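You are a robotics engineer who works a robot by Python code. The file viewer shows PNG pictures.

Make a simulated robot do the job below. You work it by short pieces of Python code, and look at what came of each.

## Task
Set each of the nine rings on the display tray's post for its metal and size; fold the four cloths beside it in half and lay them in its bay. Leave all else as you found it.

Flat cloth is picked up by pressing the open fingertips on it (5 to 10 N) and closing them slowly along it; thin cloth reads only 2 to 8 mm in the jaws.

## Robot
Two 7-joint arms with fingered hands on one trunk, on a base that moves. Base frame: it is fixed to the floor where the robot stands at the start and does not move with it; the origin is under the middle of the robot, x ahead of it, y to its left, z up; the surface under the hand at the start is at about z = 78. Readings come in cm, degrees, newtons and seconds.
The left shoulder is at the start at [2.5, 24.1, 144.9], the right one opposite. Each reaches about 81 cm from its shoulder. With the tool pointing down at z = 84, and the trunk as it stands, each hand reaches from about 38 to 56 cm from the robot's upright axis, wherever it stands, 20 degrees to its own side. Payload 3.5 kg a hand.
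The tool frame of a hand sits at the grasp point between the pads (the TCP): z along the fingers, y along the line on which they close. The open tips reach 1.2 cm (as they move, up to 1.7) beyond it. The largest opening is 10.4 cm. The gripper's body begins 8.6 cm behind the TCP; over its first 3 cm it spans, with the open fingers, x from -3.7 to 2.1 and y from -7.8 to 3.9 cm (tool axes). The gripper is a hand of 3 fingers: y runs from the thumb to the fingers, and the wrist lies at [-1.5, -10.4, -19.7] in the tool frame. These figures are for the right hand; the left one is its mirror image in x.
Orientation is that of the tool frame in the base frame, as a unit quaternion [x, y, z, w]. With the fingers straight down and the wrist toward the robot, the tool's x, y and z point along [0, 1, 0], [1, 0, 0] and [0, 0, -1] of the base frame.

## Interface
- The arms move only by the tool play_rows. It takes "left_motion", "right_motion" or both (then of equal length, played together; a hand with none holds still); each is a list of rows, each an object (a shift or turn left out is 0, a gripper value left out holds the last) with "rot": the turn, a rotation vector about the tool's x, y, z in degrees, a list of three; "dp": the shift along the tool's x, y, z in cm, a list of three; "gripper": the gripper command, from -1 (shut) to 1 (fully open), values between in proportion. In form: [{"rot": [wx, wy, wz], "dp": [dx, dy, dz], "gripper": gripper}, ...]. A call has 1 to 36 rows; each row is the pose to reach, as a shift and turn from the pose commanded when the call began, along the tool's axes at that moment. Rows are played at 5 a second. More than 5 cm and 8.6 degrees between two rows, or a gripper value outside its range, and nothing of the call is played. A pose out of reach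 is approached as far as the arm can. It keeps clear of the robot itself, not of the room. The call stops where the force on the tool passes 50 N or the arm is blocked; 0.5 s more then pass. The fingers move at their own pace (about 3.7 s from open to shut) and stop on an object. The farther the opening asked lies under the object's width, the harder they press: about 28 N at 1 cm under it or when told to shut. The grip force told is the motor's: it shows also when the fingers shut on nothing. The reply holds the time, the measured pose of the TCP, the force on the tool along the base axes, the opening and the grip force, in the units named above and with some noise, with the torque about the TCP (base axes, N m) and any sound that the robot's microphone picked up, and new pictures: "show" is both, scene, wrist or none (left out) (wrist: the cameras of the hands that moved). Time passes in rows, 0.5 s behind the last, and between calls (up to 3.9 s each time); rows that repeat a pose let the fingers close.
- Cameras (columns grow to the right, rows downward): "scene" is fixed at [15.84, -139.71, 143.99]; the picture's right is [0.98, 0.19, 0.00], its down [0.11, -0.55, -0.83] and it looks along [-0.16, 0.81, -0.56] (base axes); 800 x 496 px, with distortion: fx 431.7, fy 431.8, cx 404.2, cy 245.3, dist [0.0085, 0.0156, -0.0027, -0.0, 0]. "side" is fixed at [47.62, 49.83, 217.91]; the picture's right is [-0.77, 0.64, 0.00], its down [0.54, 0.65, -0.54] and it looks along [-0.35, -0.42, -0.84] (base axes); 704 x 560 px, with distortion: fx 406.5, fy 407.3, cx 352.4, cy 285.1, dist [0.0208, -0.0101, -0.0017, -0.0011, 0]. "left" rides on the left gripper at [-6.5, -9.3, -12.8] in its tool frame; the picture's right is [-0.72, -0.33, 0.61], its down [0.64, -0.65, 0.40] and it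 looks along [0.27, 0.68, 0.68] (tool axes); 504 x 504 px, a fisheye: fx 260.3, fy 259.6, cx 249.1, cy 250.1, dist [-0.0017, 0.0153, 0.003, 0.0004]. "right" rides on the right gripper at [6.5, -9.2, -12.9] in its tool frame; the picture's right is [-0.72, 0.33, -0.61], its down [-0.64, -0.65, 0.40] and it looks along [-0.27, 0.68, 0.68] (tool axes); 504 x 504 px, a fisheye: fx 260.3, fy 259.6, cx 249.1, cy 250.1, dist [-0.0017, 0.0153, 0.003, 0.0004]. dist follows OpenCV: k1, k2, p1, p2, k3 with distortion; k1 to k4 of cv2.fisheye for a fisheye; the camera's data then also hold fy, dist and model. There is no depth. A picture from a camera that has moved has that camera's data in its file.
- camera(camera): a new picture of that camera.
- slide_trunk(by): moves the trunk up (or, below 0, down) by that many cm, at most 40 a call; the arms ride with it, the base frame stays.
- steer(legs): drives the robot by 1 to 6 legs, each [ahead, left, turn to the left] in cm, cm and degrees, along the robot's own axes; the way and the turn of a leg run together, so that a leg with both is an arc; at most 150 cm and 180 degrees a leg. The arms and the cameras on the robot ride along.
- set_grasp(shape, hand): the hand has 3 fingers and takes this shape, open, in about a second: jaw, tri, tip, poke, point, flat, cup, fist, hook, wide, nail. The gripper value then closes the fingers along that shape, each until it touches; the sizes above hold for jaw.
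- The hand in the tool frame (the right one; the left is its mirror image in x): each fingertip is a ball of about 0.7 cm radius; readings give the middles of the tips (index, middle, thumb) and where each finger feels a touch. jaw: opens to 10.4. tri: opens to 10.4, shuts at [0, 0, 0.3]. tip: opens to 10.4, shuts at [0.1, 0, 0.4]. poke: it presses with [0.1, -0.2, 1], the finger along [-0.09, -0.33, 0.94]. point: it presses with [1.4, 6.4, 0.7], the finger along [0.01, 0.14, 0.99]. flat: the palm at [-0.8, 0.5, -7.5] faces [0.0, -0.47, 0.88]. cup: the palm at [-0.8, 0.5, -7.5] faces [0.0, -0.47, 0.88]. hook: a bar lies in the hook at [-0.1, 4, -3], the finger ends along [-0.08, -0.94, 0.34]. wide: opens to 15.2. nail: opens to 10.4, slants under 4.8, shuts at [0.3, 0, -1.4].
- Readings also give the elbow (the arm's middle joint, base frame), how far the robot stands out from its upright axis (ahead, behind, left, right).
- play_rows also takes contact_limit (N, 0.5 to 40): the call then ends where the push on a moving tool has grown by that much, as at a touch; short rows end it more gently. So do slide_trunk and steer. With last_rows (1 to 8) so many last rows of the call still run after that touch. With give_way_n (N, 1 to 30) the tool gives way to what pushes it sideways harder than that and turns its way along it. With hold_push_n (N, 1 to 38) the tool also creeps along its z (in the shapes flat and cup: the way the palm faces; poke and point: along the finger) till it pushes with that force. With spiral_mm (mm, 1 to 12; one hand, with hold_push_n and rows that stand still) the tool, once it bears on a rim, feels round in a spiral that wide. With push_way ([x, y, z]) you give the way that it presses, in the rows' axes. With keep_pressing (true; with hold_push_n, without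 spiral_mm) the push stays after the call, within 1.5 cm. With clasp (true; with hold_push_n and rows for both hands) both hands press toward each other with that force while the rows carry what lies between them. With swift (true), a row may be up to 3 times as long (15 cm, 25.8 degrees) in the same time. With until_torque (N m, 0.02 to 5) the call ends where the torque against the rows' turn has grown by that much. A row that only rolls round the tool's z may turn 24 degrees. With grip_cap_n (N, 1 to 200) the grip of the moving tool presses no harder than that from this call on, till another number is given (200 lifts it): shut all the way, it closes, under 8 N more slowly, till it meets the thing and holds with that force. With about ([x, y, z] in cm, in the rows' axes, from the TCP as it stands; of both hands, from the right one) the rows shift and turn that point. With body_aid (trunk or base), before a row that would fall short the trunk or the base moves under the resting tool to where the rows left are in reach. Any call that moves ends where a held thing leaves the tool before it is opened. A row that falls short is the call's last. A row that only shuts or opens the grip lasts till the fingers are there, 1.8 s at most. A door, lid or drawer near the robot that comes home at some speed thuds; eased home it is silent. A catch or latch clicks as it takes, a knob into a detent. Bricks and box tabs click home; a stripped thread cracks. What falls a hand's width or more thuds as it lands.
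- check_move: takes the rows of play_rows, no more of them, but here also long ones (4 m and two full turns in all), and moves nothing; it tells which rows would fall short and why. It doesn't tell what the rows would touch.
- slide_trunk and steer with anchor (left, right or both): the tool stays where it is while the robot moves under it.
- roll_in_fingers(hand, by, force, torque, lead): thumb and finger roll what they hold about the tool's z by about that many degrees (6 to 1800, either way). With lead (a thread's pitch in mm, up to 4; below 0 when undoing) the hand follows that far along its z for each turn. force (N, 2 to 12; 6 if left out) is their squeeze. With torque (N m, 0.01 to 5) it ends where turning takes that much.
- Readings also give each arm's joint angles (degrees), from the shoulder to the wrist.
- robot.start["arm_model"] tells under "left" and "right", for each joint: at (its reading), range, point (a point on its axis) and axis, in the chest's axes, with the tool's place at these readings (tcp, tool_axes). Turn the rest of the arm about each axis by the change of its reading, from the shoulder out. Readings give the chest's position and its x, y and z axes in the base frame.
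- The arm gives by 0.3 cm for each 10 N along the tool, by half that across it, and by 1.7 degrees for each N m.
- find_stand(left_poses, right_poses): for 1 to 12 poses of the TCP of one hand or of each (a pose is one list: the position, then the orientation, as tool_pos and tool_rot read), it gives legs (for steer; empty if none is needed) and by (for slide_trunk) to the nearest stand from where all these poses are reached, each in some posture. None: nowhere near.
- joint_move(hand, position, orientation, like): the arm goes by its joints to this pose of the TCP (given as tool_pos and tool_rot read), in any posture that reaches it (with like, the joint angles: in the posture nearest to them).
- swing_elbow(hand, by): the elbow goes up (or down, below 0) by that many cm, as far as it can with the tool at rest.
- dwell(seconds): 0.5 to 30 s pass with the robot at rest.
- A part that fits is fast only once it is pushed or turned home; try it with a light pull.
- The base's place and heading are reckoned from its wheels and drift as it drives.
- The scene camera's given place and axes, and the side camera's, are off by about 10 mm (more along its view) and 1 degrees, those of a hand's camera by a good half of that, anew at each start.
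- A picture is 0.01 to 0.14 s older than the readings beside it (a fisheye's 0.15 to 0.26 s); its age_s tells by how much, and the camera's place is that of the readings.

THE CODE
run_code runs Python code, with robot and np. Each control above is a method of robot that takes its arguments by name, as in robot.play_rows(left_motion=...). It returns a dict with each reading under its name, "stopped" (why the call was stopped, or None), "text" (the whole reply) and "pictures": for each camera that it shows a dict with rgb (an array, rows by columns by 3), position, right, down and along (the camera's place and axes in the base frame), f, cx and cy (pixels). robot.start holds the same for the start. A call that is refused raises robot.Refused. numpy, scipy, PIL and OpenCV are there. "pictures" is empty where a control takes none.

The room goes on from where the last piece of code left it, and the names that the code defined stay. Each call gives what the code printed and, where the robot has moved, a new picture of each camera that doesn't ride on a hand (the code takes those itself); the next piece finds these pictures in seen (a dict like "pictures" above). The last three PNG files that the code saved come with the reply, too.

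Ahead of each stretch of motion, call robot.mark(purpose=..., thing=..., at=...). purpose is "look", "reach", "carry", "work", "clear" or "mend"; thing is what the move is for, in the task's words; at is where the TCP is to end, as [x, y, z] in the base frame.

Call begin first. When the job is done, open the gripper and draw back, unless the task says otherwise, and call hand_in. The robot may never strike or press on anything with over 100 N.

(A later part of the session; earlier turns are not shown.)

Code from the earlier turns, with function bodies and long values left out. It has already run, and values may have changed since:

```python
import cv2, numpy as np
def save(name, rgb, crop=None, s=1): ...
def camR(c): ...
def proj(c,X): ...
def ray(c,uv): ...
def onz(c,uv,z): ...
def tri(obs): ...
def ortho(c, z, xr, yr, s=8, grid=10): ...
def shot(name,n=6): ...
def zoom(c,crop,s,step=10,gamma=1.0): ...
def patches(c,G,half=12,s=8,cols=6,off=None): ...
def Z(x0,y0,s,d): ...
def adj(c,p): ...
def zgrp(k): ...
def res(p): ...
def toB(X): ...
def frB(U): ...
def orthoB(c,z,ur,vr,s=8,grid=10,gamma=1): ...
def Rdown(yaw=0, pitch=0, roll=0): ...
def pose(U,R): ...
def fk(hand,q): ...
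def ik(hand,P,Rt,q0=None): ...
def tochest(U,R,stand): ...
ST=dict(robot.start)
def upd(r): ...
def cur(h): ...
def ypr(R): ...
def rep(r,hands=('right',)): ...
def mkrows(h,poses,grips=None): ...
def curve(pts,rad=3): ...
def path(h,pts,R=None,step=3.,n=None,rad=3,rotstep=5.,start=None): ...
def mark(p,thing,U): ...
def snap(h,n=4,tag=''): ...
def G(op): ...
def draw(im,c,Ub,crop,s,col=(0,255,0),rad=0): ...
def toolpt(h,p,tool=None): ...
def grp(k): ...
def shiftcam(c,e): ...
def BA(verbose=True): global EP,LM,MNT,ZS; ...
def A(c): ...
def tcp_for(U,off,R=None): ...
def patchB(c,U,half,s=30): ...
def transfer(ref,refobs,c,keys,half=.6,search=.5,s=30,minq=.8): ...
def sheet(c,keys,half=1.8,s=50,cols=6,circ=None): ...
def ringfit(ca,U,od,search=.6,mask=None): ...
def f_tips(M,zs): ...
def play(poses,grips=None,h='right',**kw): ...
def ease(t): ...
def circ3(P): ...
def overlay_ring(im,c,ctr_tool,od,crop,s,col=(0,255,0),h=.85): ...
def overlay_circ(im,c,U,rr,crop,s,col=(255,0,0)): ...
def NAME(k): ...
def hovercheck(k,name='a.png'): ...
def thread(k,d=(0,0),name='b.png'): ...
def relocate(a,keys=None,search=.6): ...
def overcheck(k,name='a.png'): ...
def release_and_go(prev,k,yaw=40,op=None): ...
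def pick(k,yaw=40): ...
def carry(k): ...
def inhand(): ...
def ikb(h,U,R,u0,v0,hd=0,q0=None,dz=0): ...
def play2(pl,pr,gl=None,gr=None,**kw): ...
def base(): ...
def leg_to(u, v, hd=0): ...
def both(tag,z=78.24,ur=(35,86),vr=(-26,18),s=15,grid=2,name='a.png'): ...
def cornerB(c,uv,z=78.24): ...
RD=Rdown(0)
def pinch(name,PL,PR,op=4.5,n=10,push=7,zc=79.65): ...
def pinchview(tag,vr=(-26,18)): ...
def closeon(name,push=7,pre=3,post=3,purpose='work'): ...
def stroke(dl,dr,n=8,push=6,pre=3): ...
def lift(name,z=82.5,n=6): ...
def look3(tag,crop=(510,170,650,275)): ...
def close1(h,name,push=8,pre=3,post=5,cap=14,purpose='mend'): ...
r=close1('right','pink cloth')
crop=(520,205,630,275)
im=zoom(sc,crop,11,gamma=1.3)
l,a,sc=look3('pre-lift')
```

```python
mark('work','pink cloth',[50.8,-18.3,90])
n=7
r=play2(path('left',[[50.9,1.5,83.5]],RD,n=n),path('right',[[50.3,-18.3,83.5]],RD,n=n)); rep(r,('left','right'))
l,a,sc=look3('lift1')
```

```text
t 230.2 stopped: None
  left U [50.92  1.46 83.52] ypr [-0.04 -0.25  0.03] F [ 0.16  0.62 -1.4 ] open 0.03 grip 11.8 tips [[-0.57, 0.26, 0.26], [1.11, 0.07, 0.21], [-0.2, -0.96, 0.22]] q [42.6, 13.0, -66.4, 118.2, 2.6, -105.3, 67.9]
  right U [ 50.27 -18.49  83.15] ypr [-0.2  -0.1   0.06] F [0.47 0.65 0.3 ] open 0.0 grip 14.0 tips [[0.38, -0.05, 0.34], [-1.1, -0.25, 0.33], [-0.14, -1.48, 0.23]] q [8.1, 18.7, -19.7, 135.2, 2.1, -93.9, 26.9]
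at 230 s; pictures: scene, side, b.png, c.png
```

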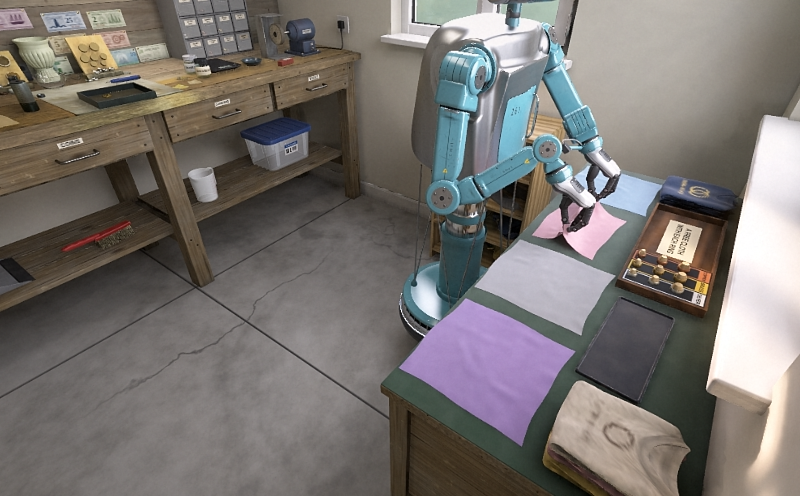

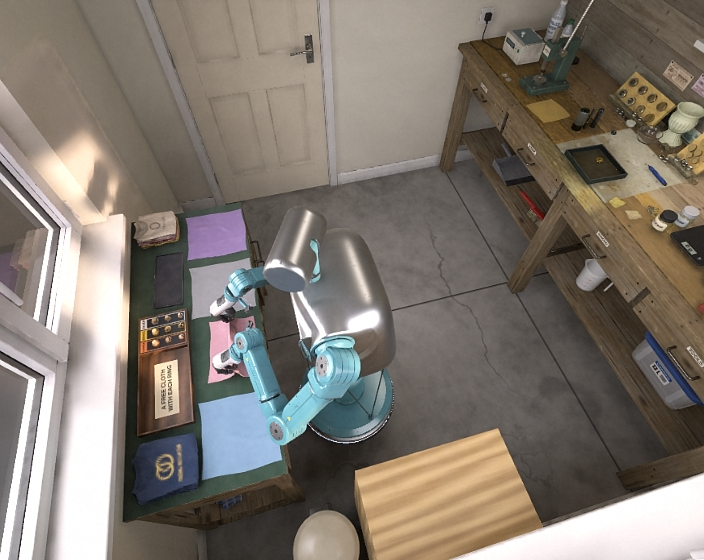

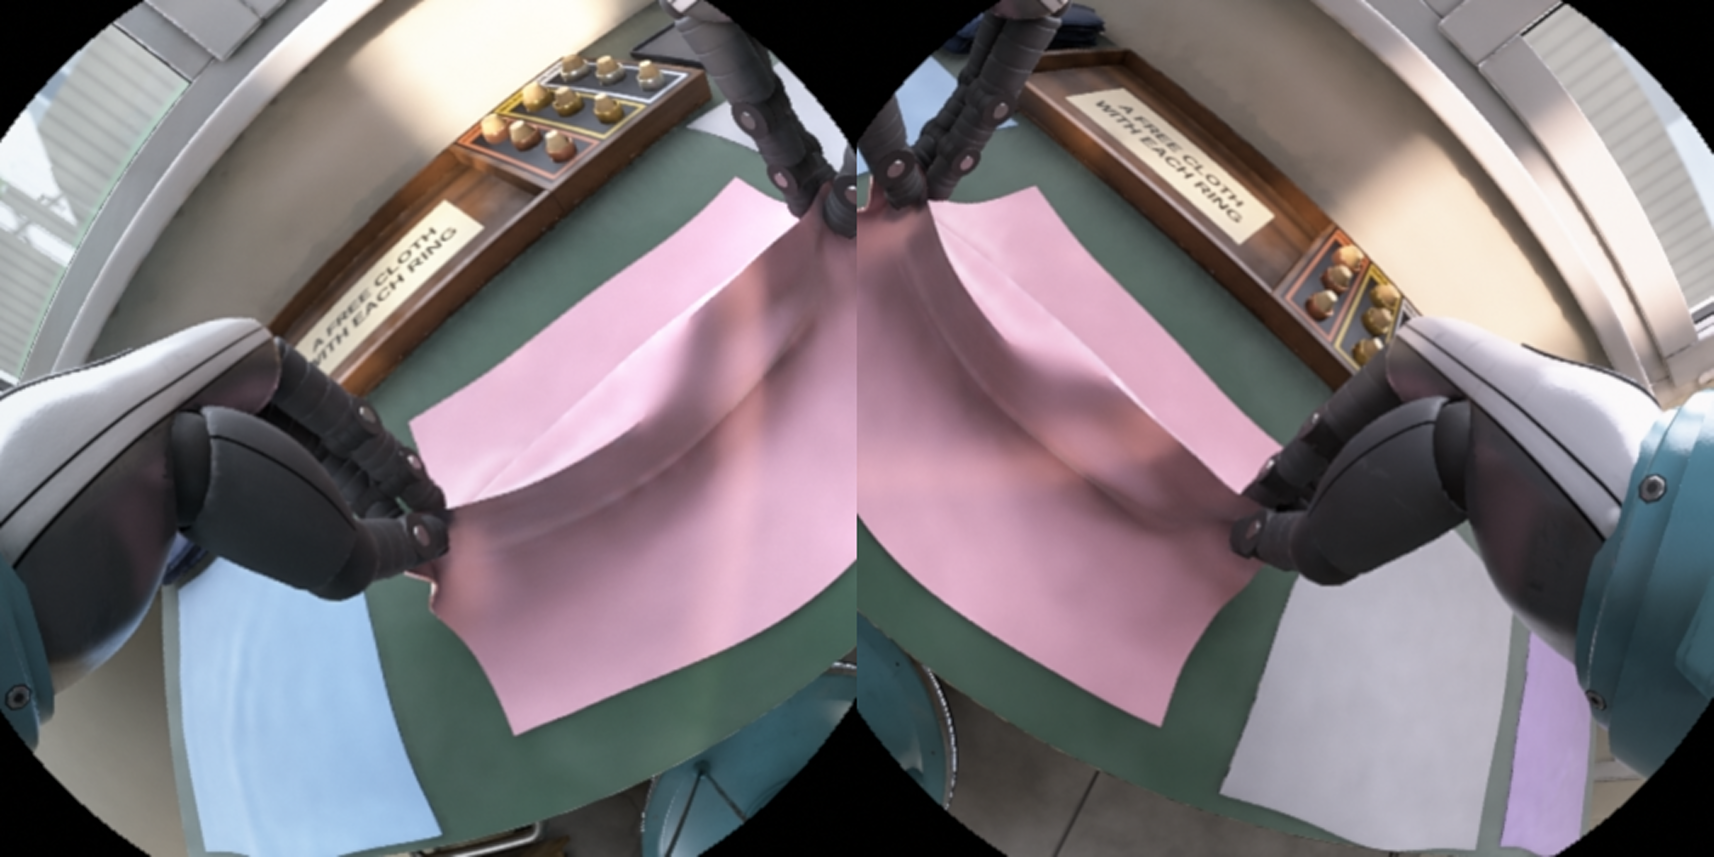

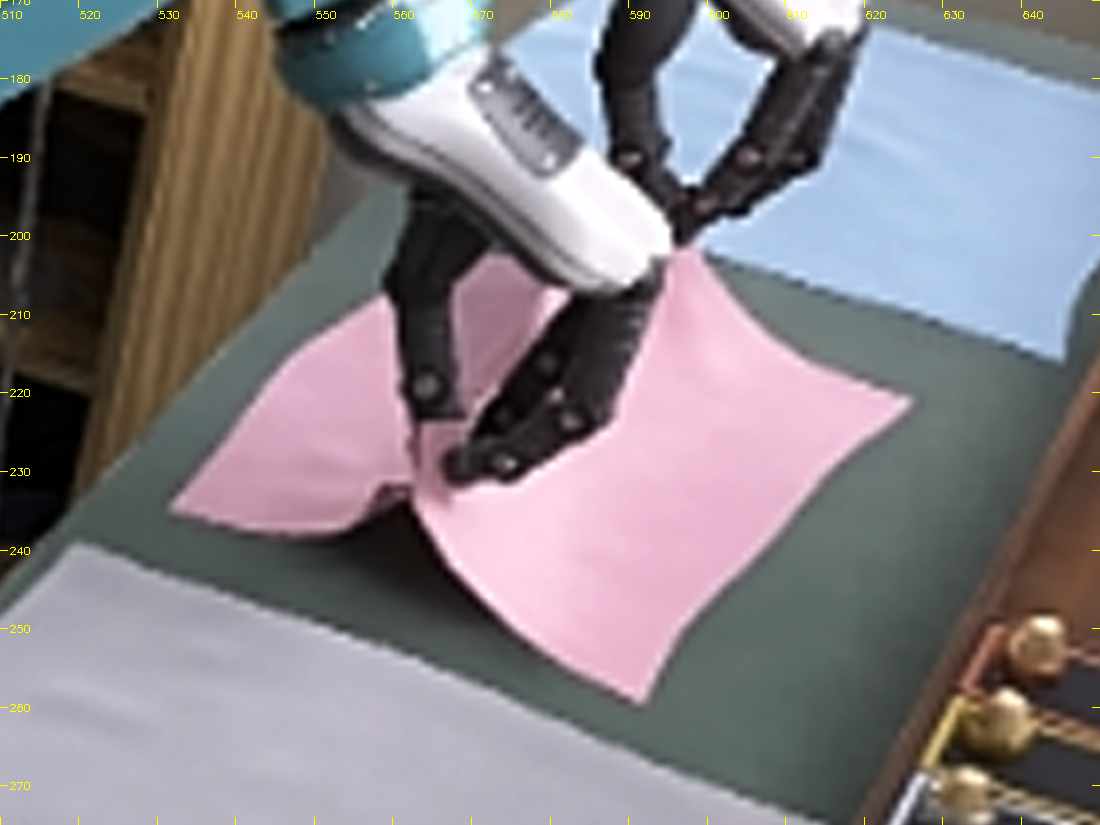

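```python
def chk(pl,pr):
    r=robot.check_move(left_motion=mkrows('left',pl),right_motion=mkrows('right',pr)); print(r['text'][:900]); return r
vl,vr_=10.05,-9.85
pl=path('left',[[52.5,1.5,90],[57,4,92],[61,vl,92]],RD,n=14,rad=4); pr=path('right',[[52.3,-18.4,90],[57,-15.9,92],[61,vr_,92]],RD,n=14,rad=4)
chk(pl,pr)
pl2=path('left',[[70,vl,88],[75,vl,84.5],[78.5,vl,80.5]],RD,n=14,start=pl[-1]); pr2=path('right',[[70,vr_,88],[75,vr_,84.5],[78.5,vr_,80.5]],RD,n=14,start=pr[-1])
chk(pl+pl2,pr+pr2)
for h,p in (('left',pl+pl2),('right',pr+pr2)):
    for U,R in p[::3]: print(h,U.round(1),ikb(h,U,R,*base()[:2]))
```

```text
every row is in reach
left fingertips at the last pose, as now bent (base frame): [[59.8, -16.5, 91.7], [60.3, -14.8, 91.7], [58.8, -15.5, 91.8]]
right fingertips at the last pose, as now bent (base frame): [[51.8, -33.6, 91.7], [51.0, -34.9, 91.7], [50.2, -33.5, 91.7]]
every row is in reach
left fingertips at the last pose, as now bent (base frame): [[75.8, -23.6, 80.3], [76.3, -22.0, 80.3], [74.8, -22.6, 80.4]]
right fingertips at the last pose, as now bent (base frame): [[67.8, -40.8, 80.2], [67.0, -42.1, 80.2], [66.2, -40.7, 80.2]]
left [50.9  1.5 83.6] (array([ 17.,  -6., -43., 118., -23., -99.,  34.]), np.float64(0.0), array([24., 19., 88.]))
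left [51.6  1.5 86.2] (array([  21.,   -7.,  -42.,  119.,  -22., -104.,   33.]), np.float64(0.0), array([25., 19., 89.]))
left [55.1  3.  91.1] (array([  32.,   -8.,  -37.,  118.,  -16., -111.,   30.]), np.float64(0.0), array([31., 19., 91.]))
left [59.5  7.8 92. ] (array([  37.,   -2.,  -29.,  115.,   -7., -109.,   27.]), np.float64(0.0), array([33., 22., 92.]))
left [61. 10. 92.] (array([  38.,    0.,  -26.,  114.,   -3., -107.,   25.]), np.float64(0.0), array([34., 23., 93.]))
left [61.5 10.  91.8] (array([  38.,    0.,  -26.,  113.,   -3., -106.,   25.]), np.float64(0.0), array([34., 23., 93.]))
left [65.8 10.  89.9] (array([ 41.,  -0., -25., 101.,  -2., -98.,  25.]), np.float64(0.0), array([36., 23., 94.]))
left [72.9 10.  85.9] (array([ 49.,  -2., -23.,  78.,  -1., -82.,  24.]), np.float64(0.0), array([38., 22., 96.]))
left [77.5 10.  81.6] (array([ 56.,  -4., -23.,  55.,  -0., -66.,  23.]), np.float64(0.0), array([41., 21., 99.]))
left [78.5 10.  80.5] (array([ 58.,  -5., -23.,  47.,   0., -61.,  23.]), np.float64(0.0), array([ 42.,  21., 100.]))
right [ 50.3 -18.5  83.2] (array([  6.,  15., -17., 136.,   1., -94.,  23.]), np.float64(0.0), array([ 19., -31.,  88.]))
right [ 51.1 -18.5  85.8] (array([  11.,   15.,  -17.,  137.,    2., -100.,   23.]), np.float64(0.0), array([ 21., -31.,  88.]))
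right [ 54.8 -17.1  91.1] (array([  26.,   12.,  -18.,  133.,    5., -111.,   23.]), np.float64(0.0), array([ 29., -29.,  90.]))
right [ 59.5 -12.2  92. ] (array([  35.,    4.,  -24.,  120.,   -0., -109.,   24.]), np.float64(0.0), array([ 33., -25.,  92.]))
right [61.  -9.9 92. ] (array([  38.,    1.,  -26.,  115.,   -2., -107.,   25.]), np.float64(0.0), array([ 34., -23.,  92.]))
right [61.5 -9.8 91.8] (array([  38.,    1.,  -25.,  114.,   -2., -106.,   25.]), np.float64(0.0), array([ 34., -23.,  93.]))
right [65.8 -9.8 89.9] (array([ 41.,   1., -24., 102.,  -1., -98.,  24.]), np.float64(0.0), array([ 35., -23.,  94.]))
right [72.9 -9.8 85.9] (array([ 48.,  -1., -23.,  79.,   0., -82.,  23.]), np.float64(0.0), array([ 38., -22.,  96.]))
right [77.5 -9.8 81.6] (array([ 55.,  -4., -22.,  56.,   1., -66.,  22.]), np.float64(0.0), array([ 41., -21.,  99.]))
right [78.5 -9.8 80.5] (array([ 58.,  -4., -22.,  49.,   1., -61.,  22.]), np.float64(0.0), array([ 41., -20., 100.]))
at 230 s; pictures: scene, side
```

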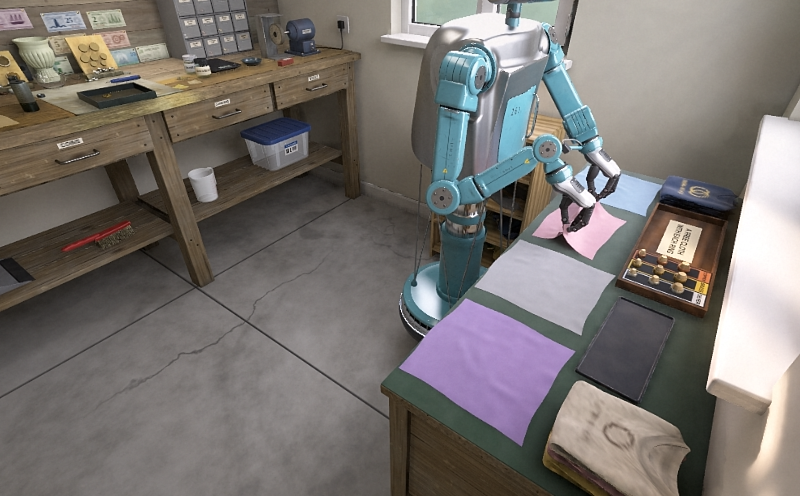

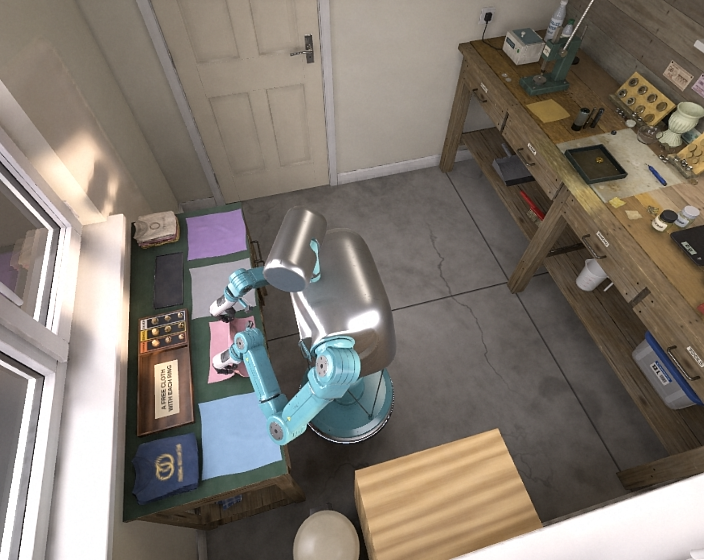

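```python
mark('carry','pink cloth',[60,vr_,92])
pl=path('left',[[52,1.5,90.5],[56,3.5,92],[60,vl,92]],RD,n=16,rad=4); pr=path('right',[[51.8,-18.4,90.5],[56,-16.4,92],[60,vr_,92]],RD,n=16,rad=4)
r=play2(pl,pr); rep(r,('left','right'))
l,a,sc=look3('hang',crop=(560,130,720,260))
```

```text
t 233.6 stopped: None
  left U [59.98 10.07 91.98] ypr [ 0.12  0.35 -0.09] F [ 0.1   0.26 -0.4 ] open 0.03 grip 12.0 tips [[-0.57, 0.26, 0.26], [1.11, 0.07, 0.21], [-0.2, -0.96, 0.22]] q [57.0, 25.3, -53.9, 117.2, 24.1, -101.9, 60.1]
  right U [60.03 -9.84 91.99] ypr [-0.2  -0.1   0.06] F [-0.13  0.05  0.8 ] open 0.0 grip 14.5 tips [[0.38, -0.05, 0.34], [-1.1, -0.25, 0.33], [-0.14, -1.48, 0.23]] q [44.5, 13.3, -37.5, 116.5, 10.4, -107.2, 41.4]
at 234 s; pictures: scene, side, b.png, c.png
```

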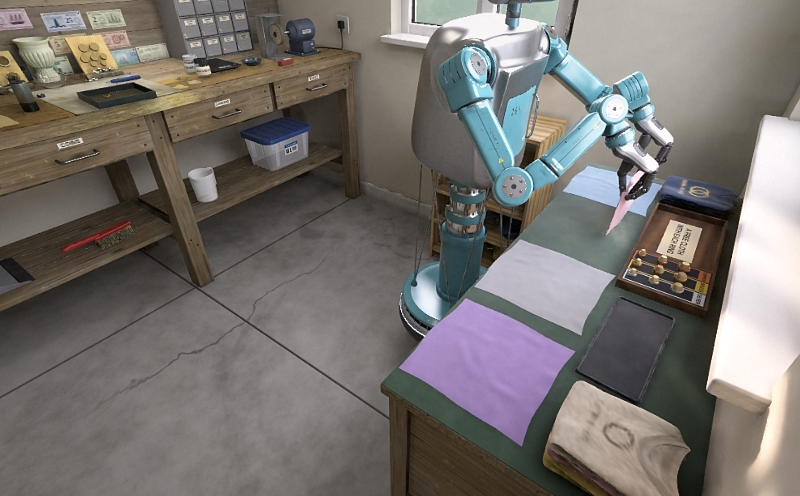

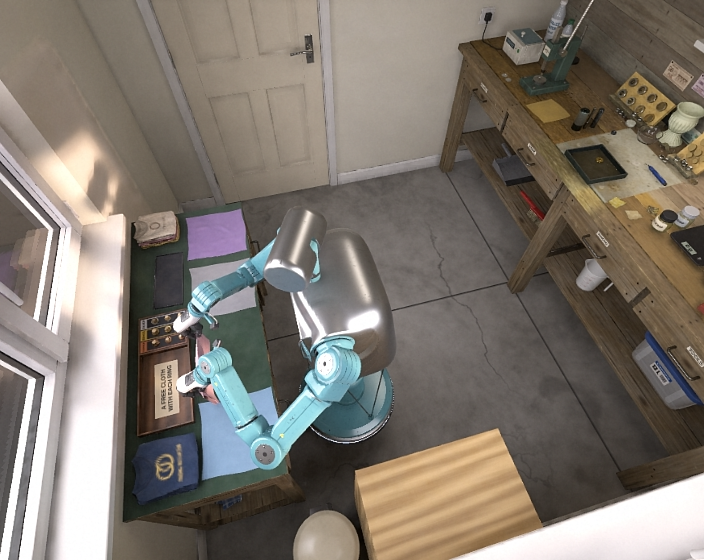

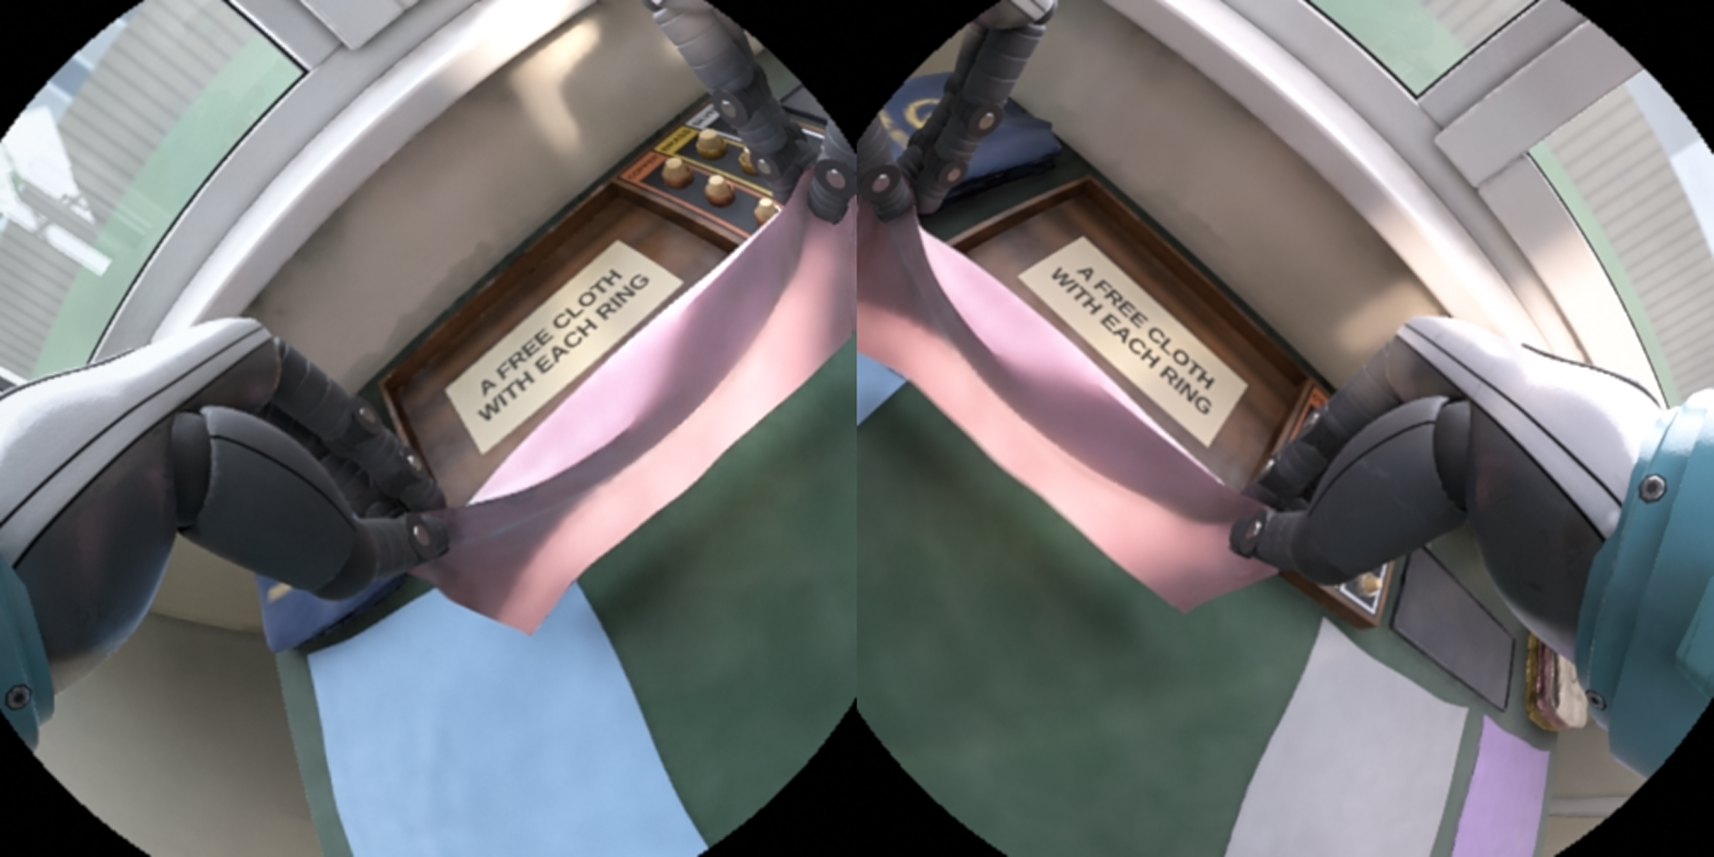

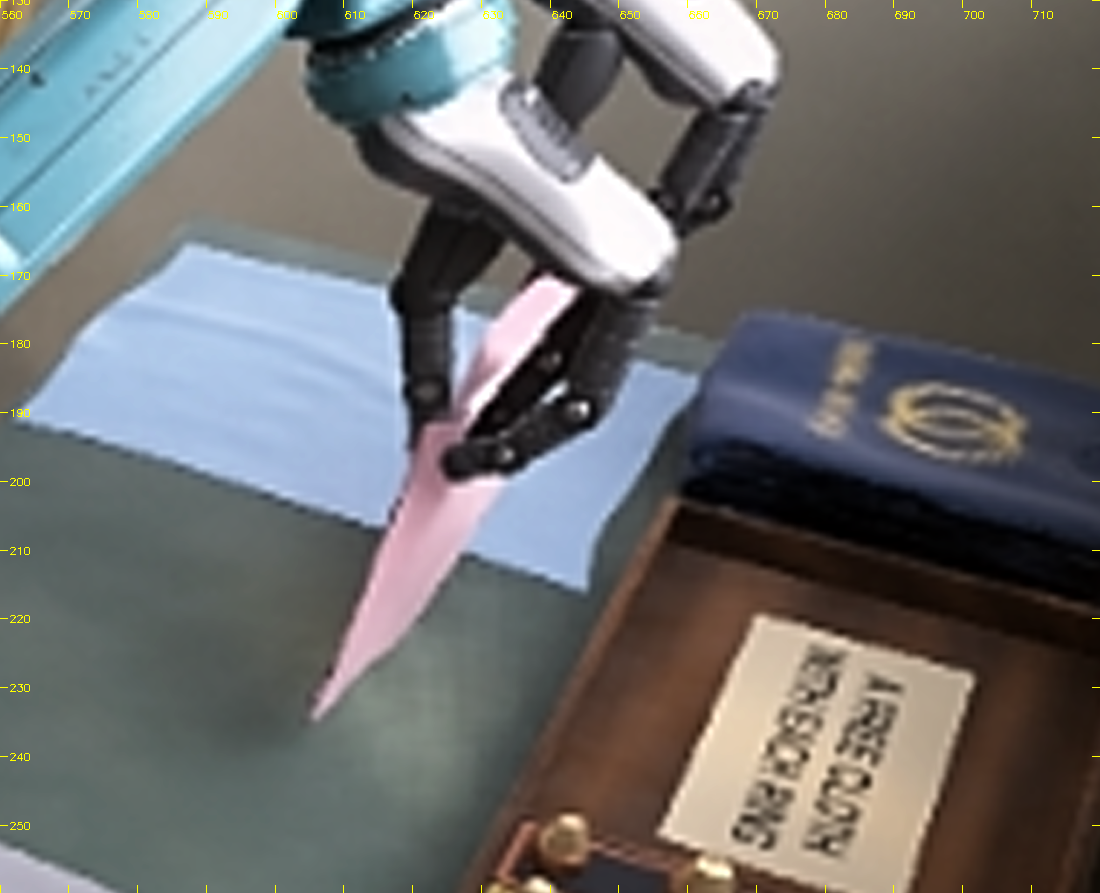

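```python
l=snap('left',tag='hang'); a=snap('right',tag='hang')
save('a.png',np.hstack([orthoB(A(c),80.35,(58,88),(-22,22),17,grid=2) for c in (l,a)]))
sd=shot('side',6); sd['name']='side'
save('b.png',np.hstack([zoom(l,(220,250,400,400),4,gamma=1.0),zoom(a,(120,250,300,400),4,gamma=1.0)]))
# lower corners, taken to lie in the plane u=60
def onu(c,uv,u):
    P0=toB(onz(A(c),uv,0.)[0]); C=toB(A(c)['position']); t=(u-C[0])/(P0[0]-C[0]); return C+t*(P0-C)
for u in (59,59.5,60,60.5):
    print(u,onu(l,(530/1.7,635/1.7),u),onu(a,(1185/1.7-504,611/1.7),u),onu(sc,(560+314/6.875,130+721/6.875),u))
```

```text
59 [59.   16.7  69.67] [ 59.   -14.72  77.38] [ 59.   -20.4   85.18]
59.5 [59.5  17.51 67.58] [ 59.5  -15.37  75.76] [ 59.5  -24.54  87.6 ]
60 [60.   18.33 65.49] [ 60.   -16.01  74.14] [ 60.   -28.67  90.02]
60.5 [60.5  19.15 63.41] [ 60.5  -16.66  72.52] [ 60.5  -32.81  92.44]
at 234 s; pictures: a.png, b.png
```

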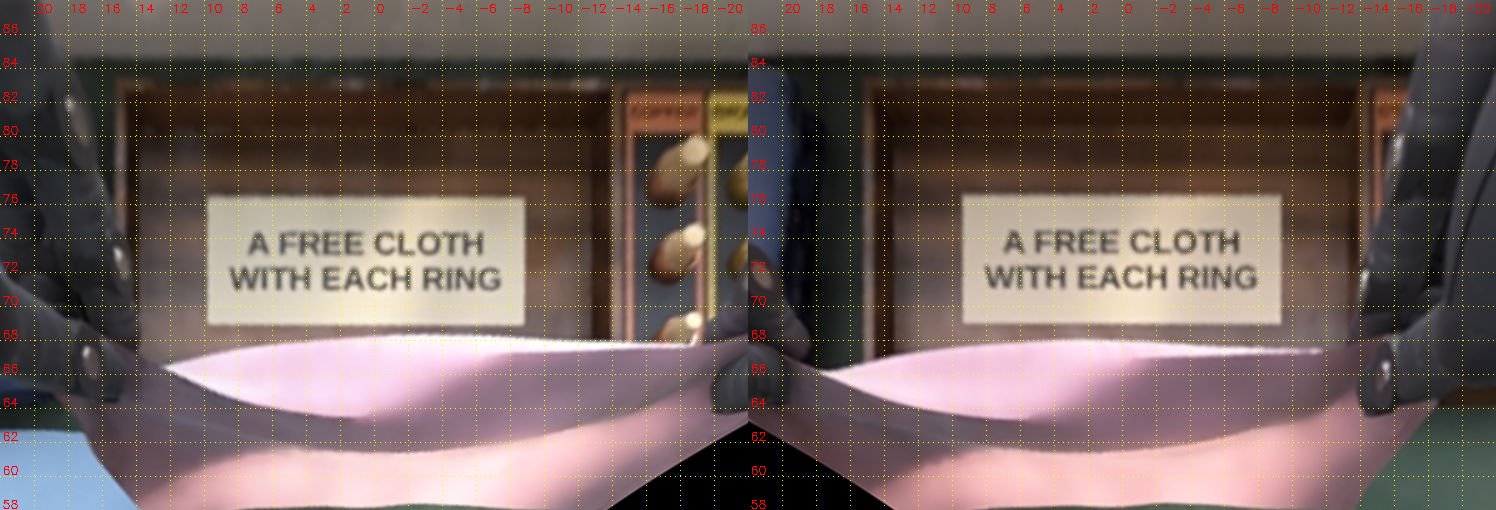

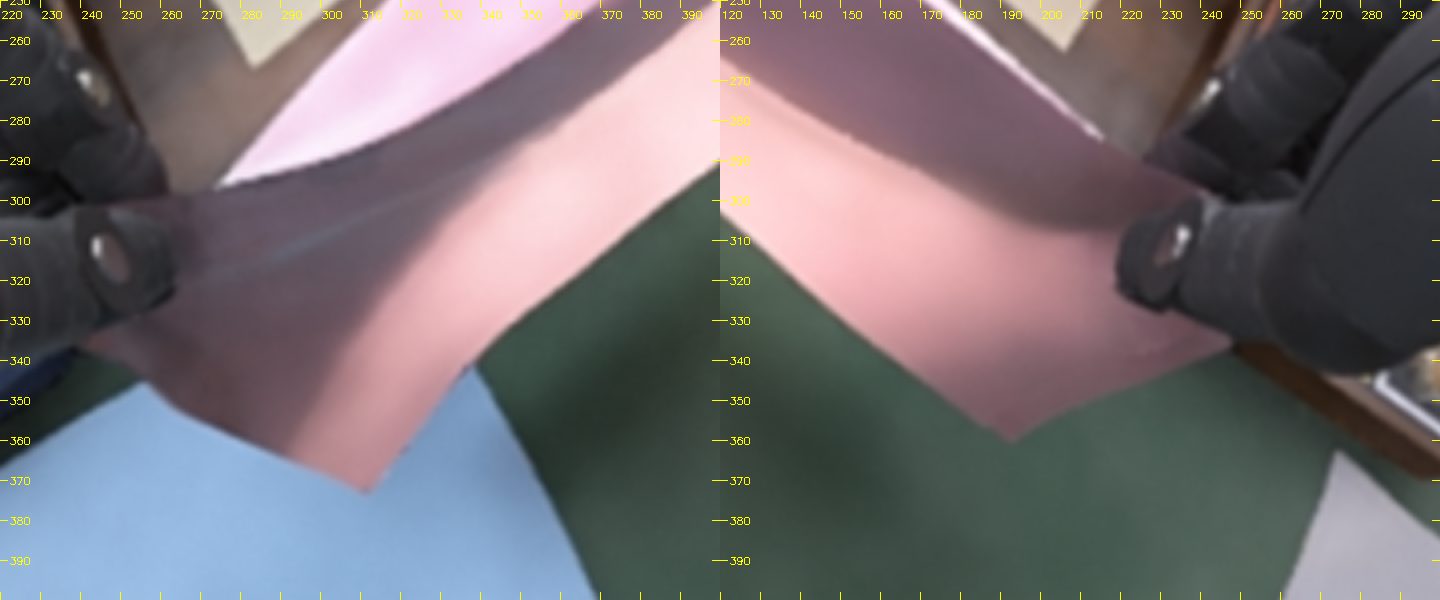

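```python
vl,vr_=11.1,-8.8
mark('carry','pink cloth',[79.0,vr_,80.6])
def laypts(v,du=0,zend=80.6,uend=79.0): return [[66+du,v,90],[71+du,v,86.8],[75.5+du,v,83.3],[uend+du,v,zend]]
n=22
pl=path('left',laypts(vl,-0.2),RD,n=n,rad=3); pr=path('right',laypts(vr_,0.2),RD,n=n,rad=3)
r=play2(pl,pr); rep(r,('left','right'))
l,a,sc=look3('laid',crop=(600,170,760,300))
both('laid',z=78.9,ur=(58,88),vr=(-22,22),s=17)
```

```text
t 238.7 stopped: None
  left U [78.78 11.11 80.57] ypr [ 0.12 -0.    0.  ] F [-0.08  0.18 -0.9 ] open 0.03 grip 12.2 tips [[-0.57, 0.26, 0.26], [1.11, 0.07, 0.21], [-0.2, -0.96, 0.22]] q [66.3, 6.8, -53.9, 48.5, 24.1, -58.3, 38.3]
  right U [79.22 -8.76 80.67] ypr [ 0.28  0.35 -0.09] F [-0.04  0.09  1.7 ] open 0.0 grip 14.4 tips [[0.38, -0.05, 0.34], [-1.1, -0.25, 0.33], [-0.14, -1.48, 0.23]] q [64.4, -1.1, -40.4, 42.4, 13.3, -57.8, 31.4]
at 239 s; pictures: scene, side, b.png, c.png, a.png
```

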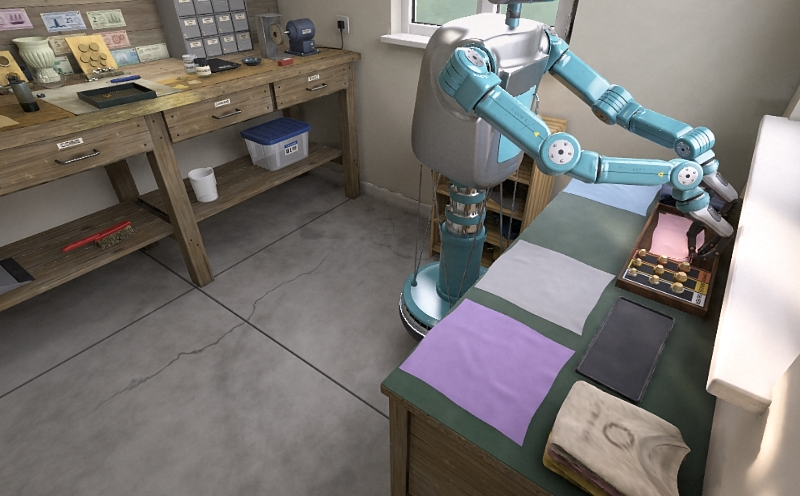

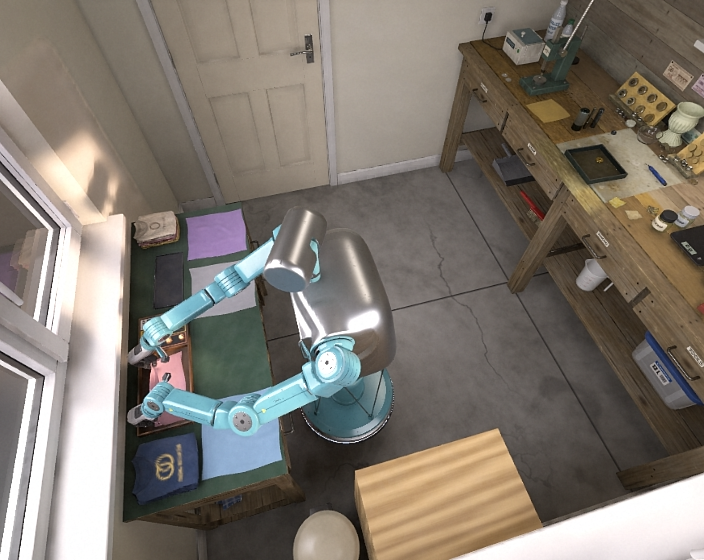

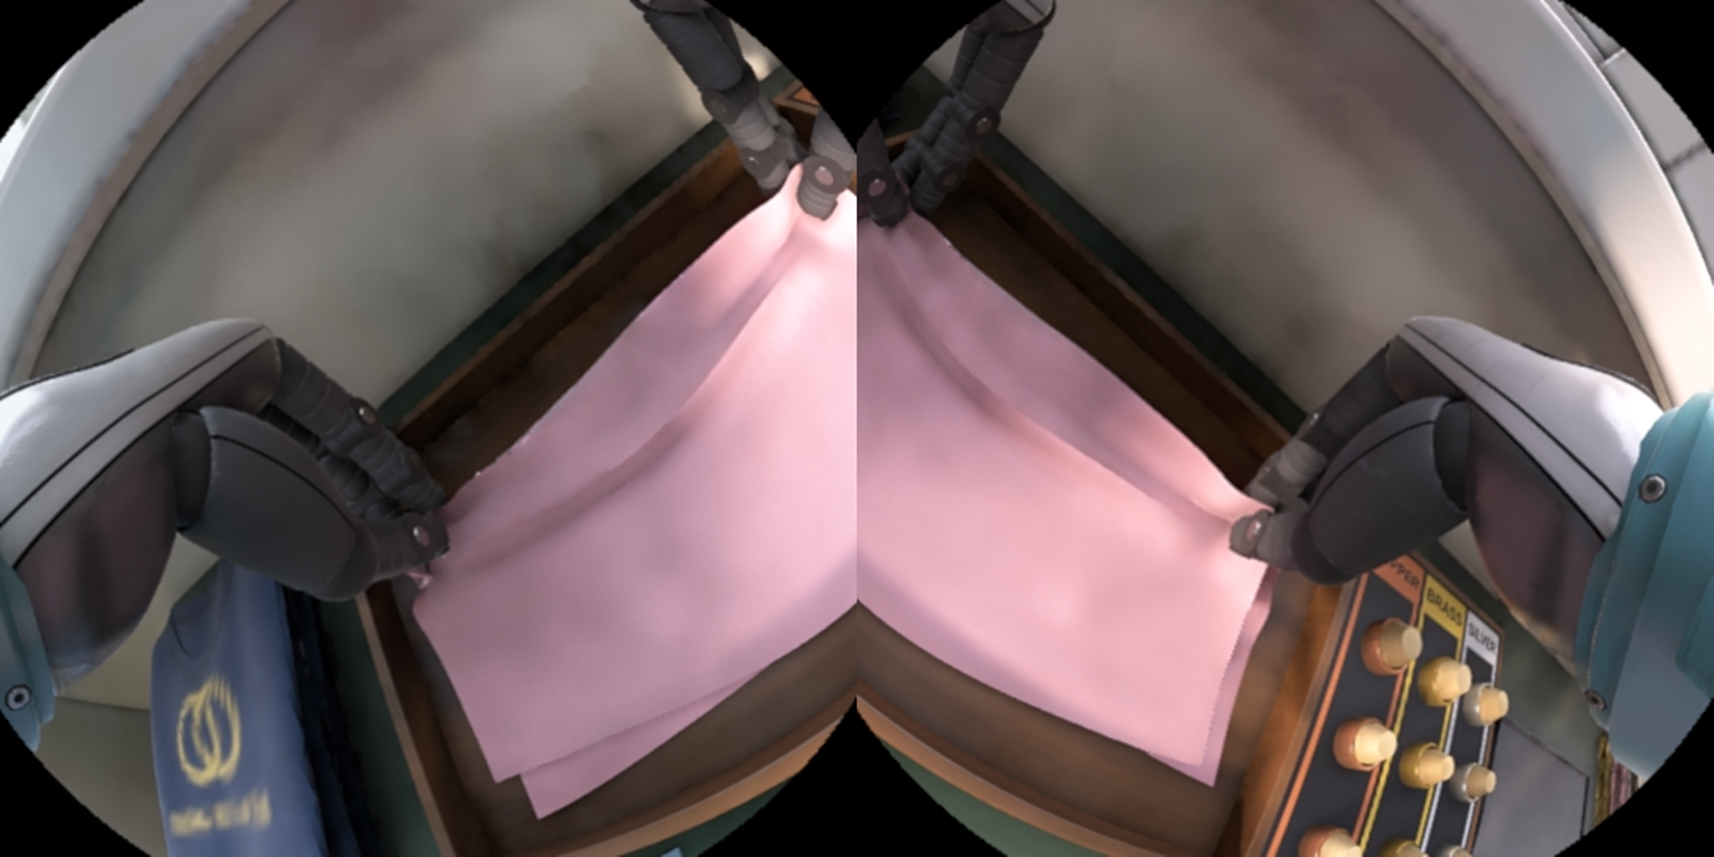

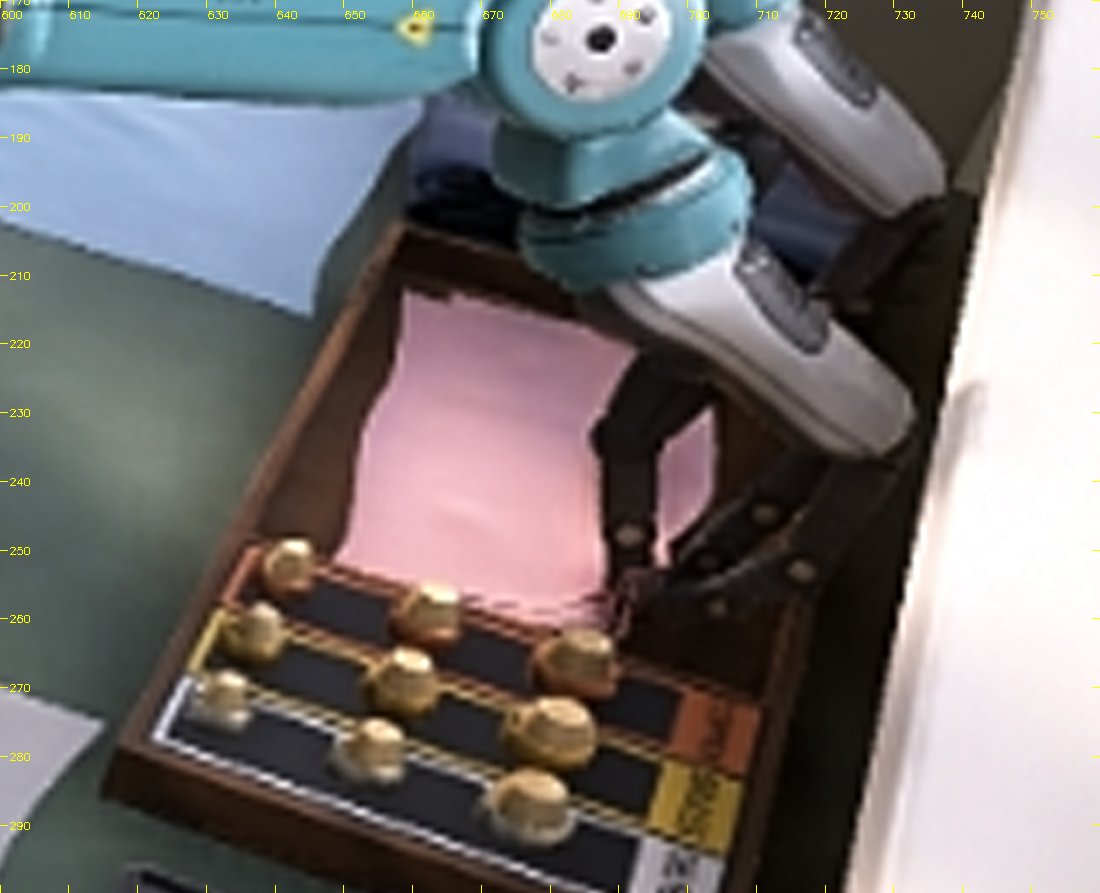

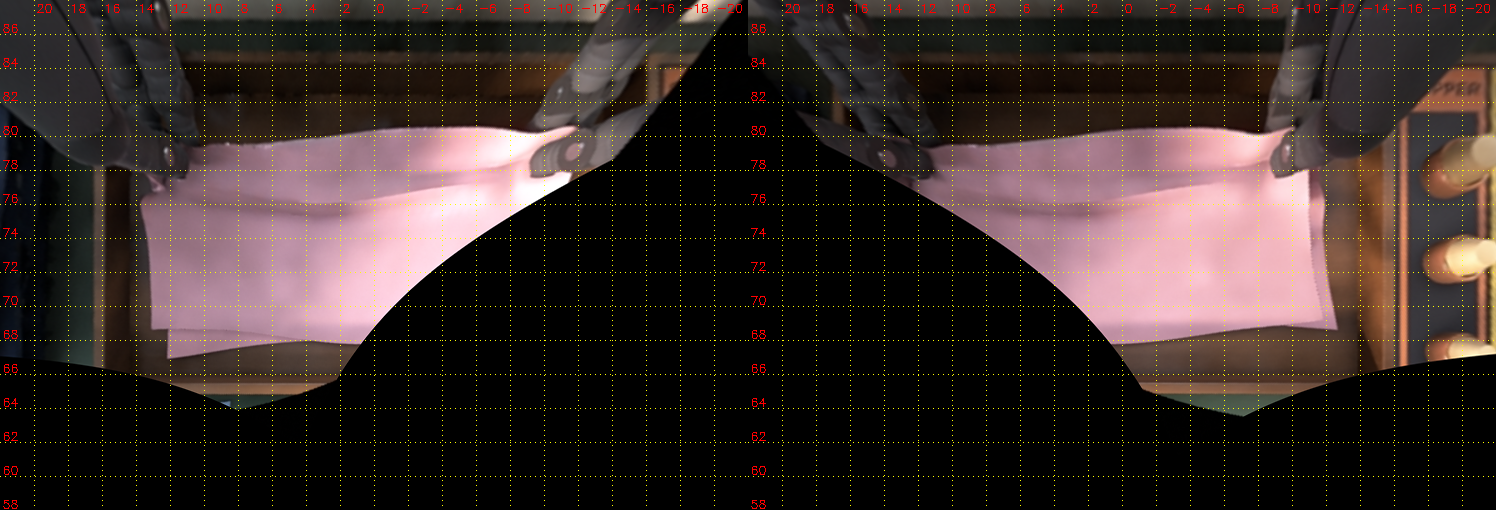

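```python
UL,_=cur('left'); UR,_=cur('right')
mark('clear','pink cloth',[UR[0]-0.2,UR[1],80.9])
n=6
r=play2(path('left',[[UL[0],UL[1],80.9]],RD,n=n),path('right',[[UR[0]-0.2,UR[1],80.9]],RD,n=n),[G(3.6)]*n,[G(3.6)]*n); rep(r,('left','right'))
l,a,sc=look3('released',crop=(600,170,760,300))
both('laid',z=78.9,ur=(58,88),vr=(-22,22),s=17)
```

```text
t 240.9 stopped: None
  left U [78.74 11.14 80.9 ] ypr [ 0.12 -0.    0.  ] F [ 0.41  0.07 -0.7 ] open 3.71 grip 0.0 tips [[-0.58, 2.52, 0.46], [1.11, 2.5, 0.4], [0.0, -2.61, 0.26]] q [66.3, 7.1, -53.8, 49.3, 24.2, -59.0, 38.4]
  right U [79.06 -8.73 80.89] ypr [-0.2  -0.25  0.03] F [ 0.58 -0.07  0.8 ] open 3.59 grip 0.0 tips [[0.64, 2.47, 0.42], [-1.12, 2.48, 0.44], [0.01, -2.66, 0.28]] q [64.6, -1.2, -40.2, 42.7, 13.3, -59.0, 31.8]
at 241 s; pictures: scene, side, b.png, c.png, a.png
```

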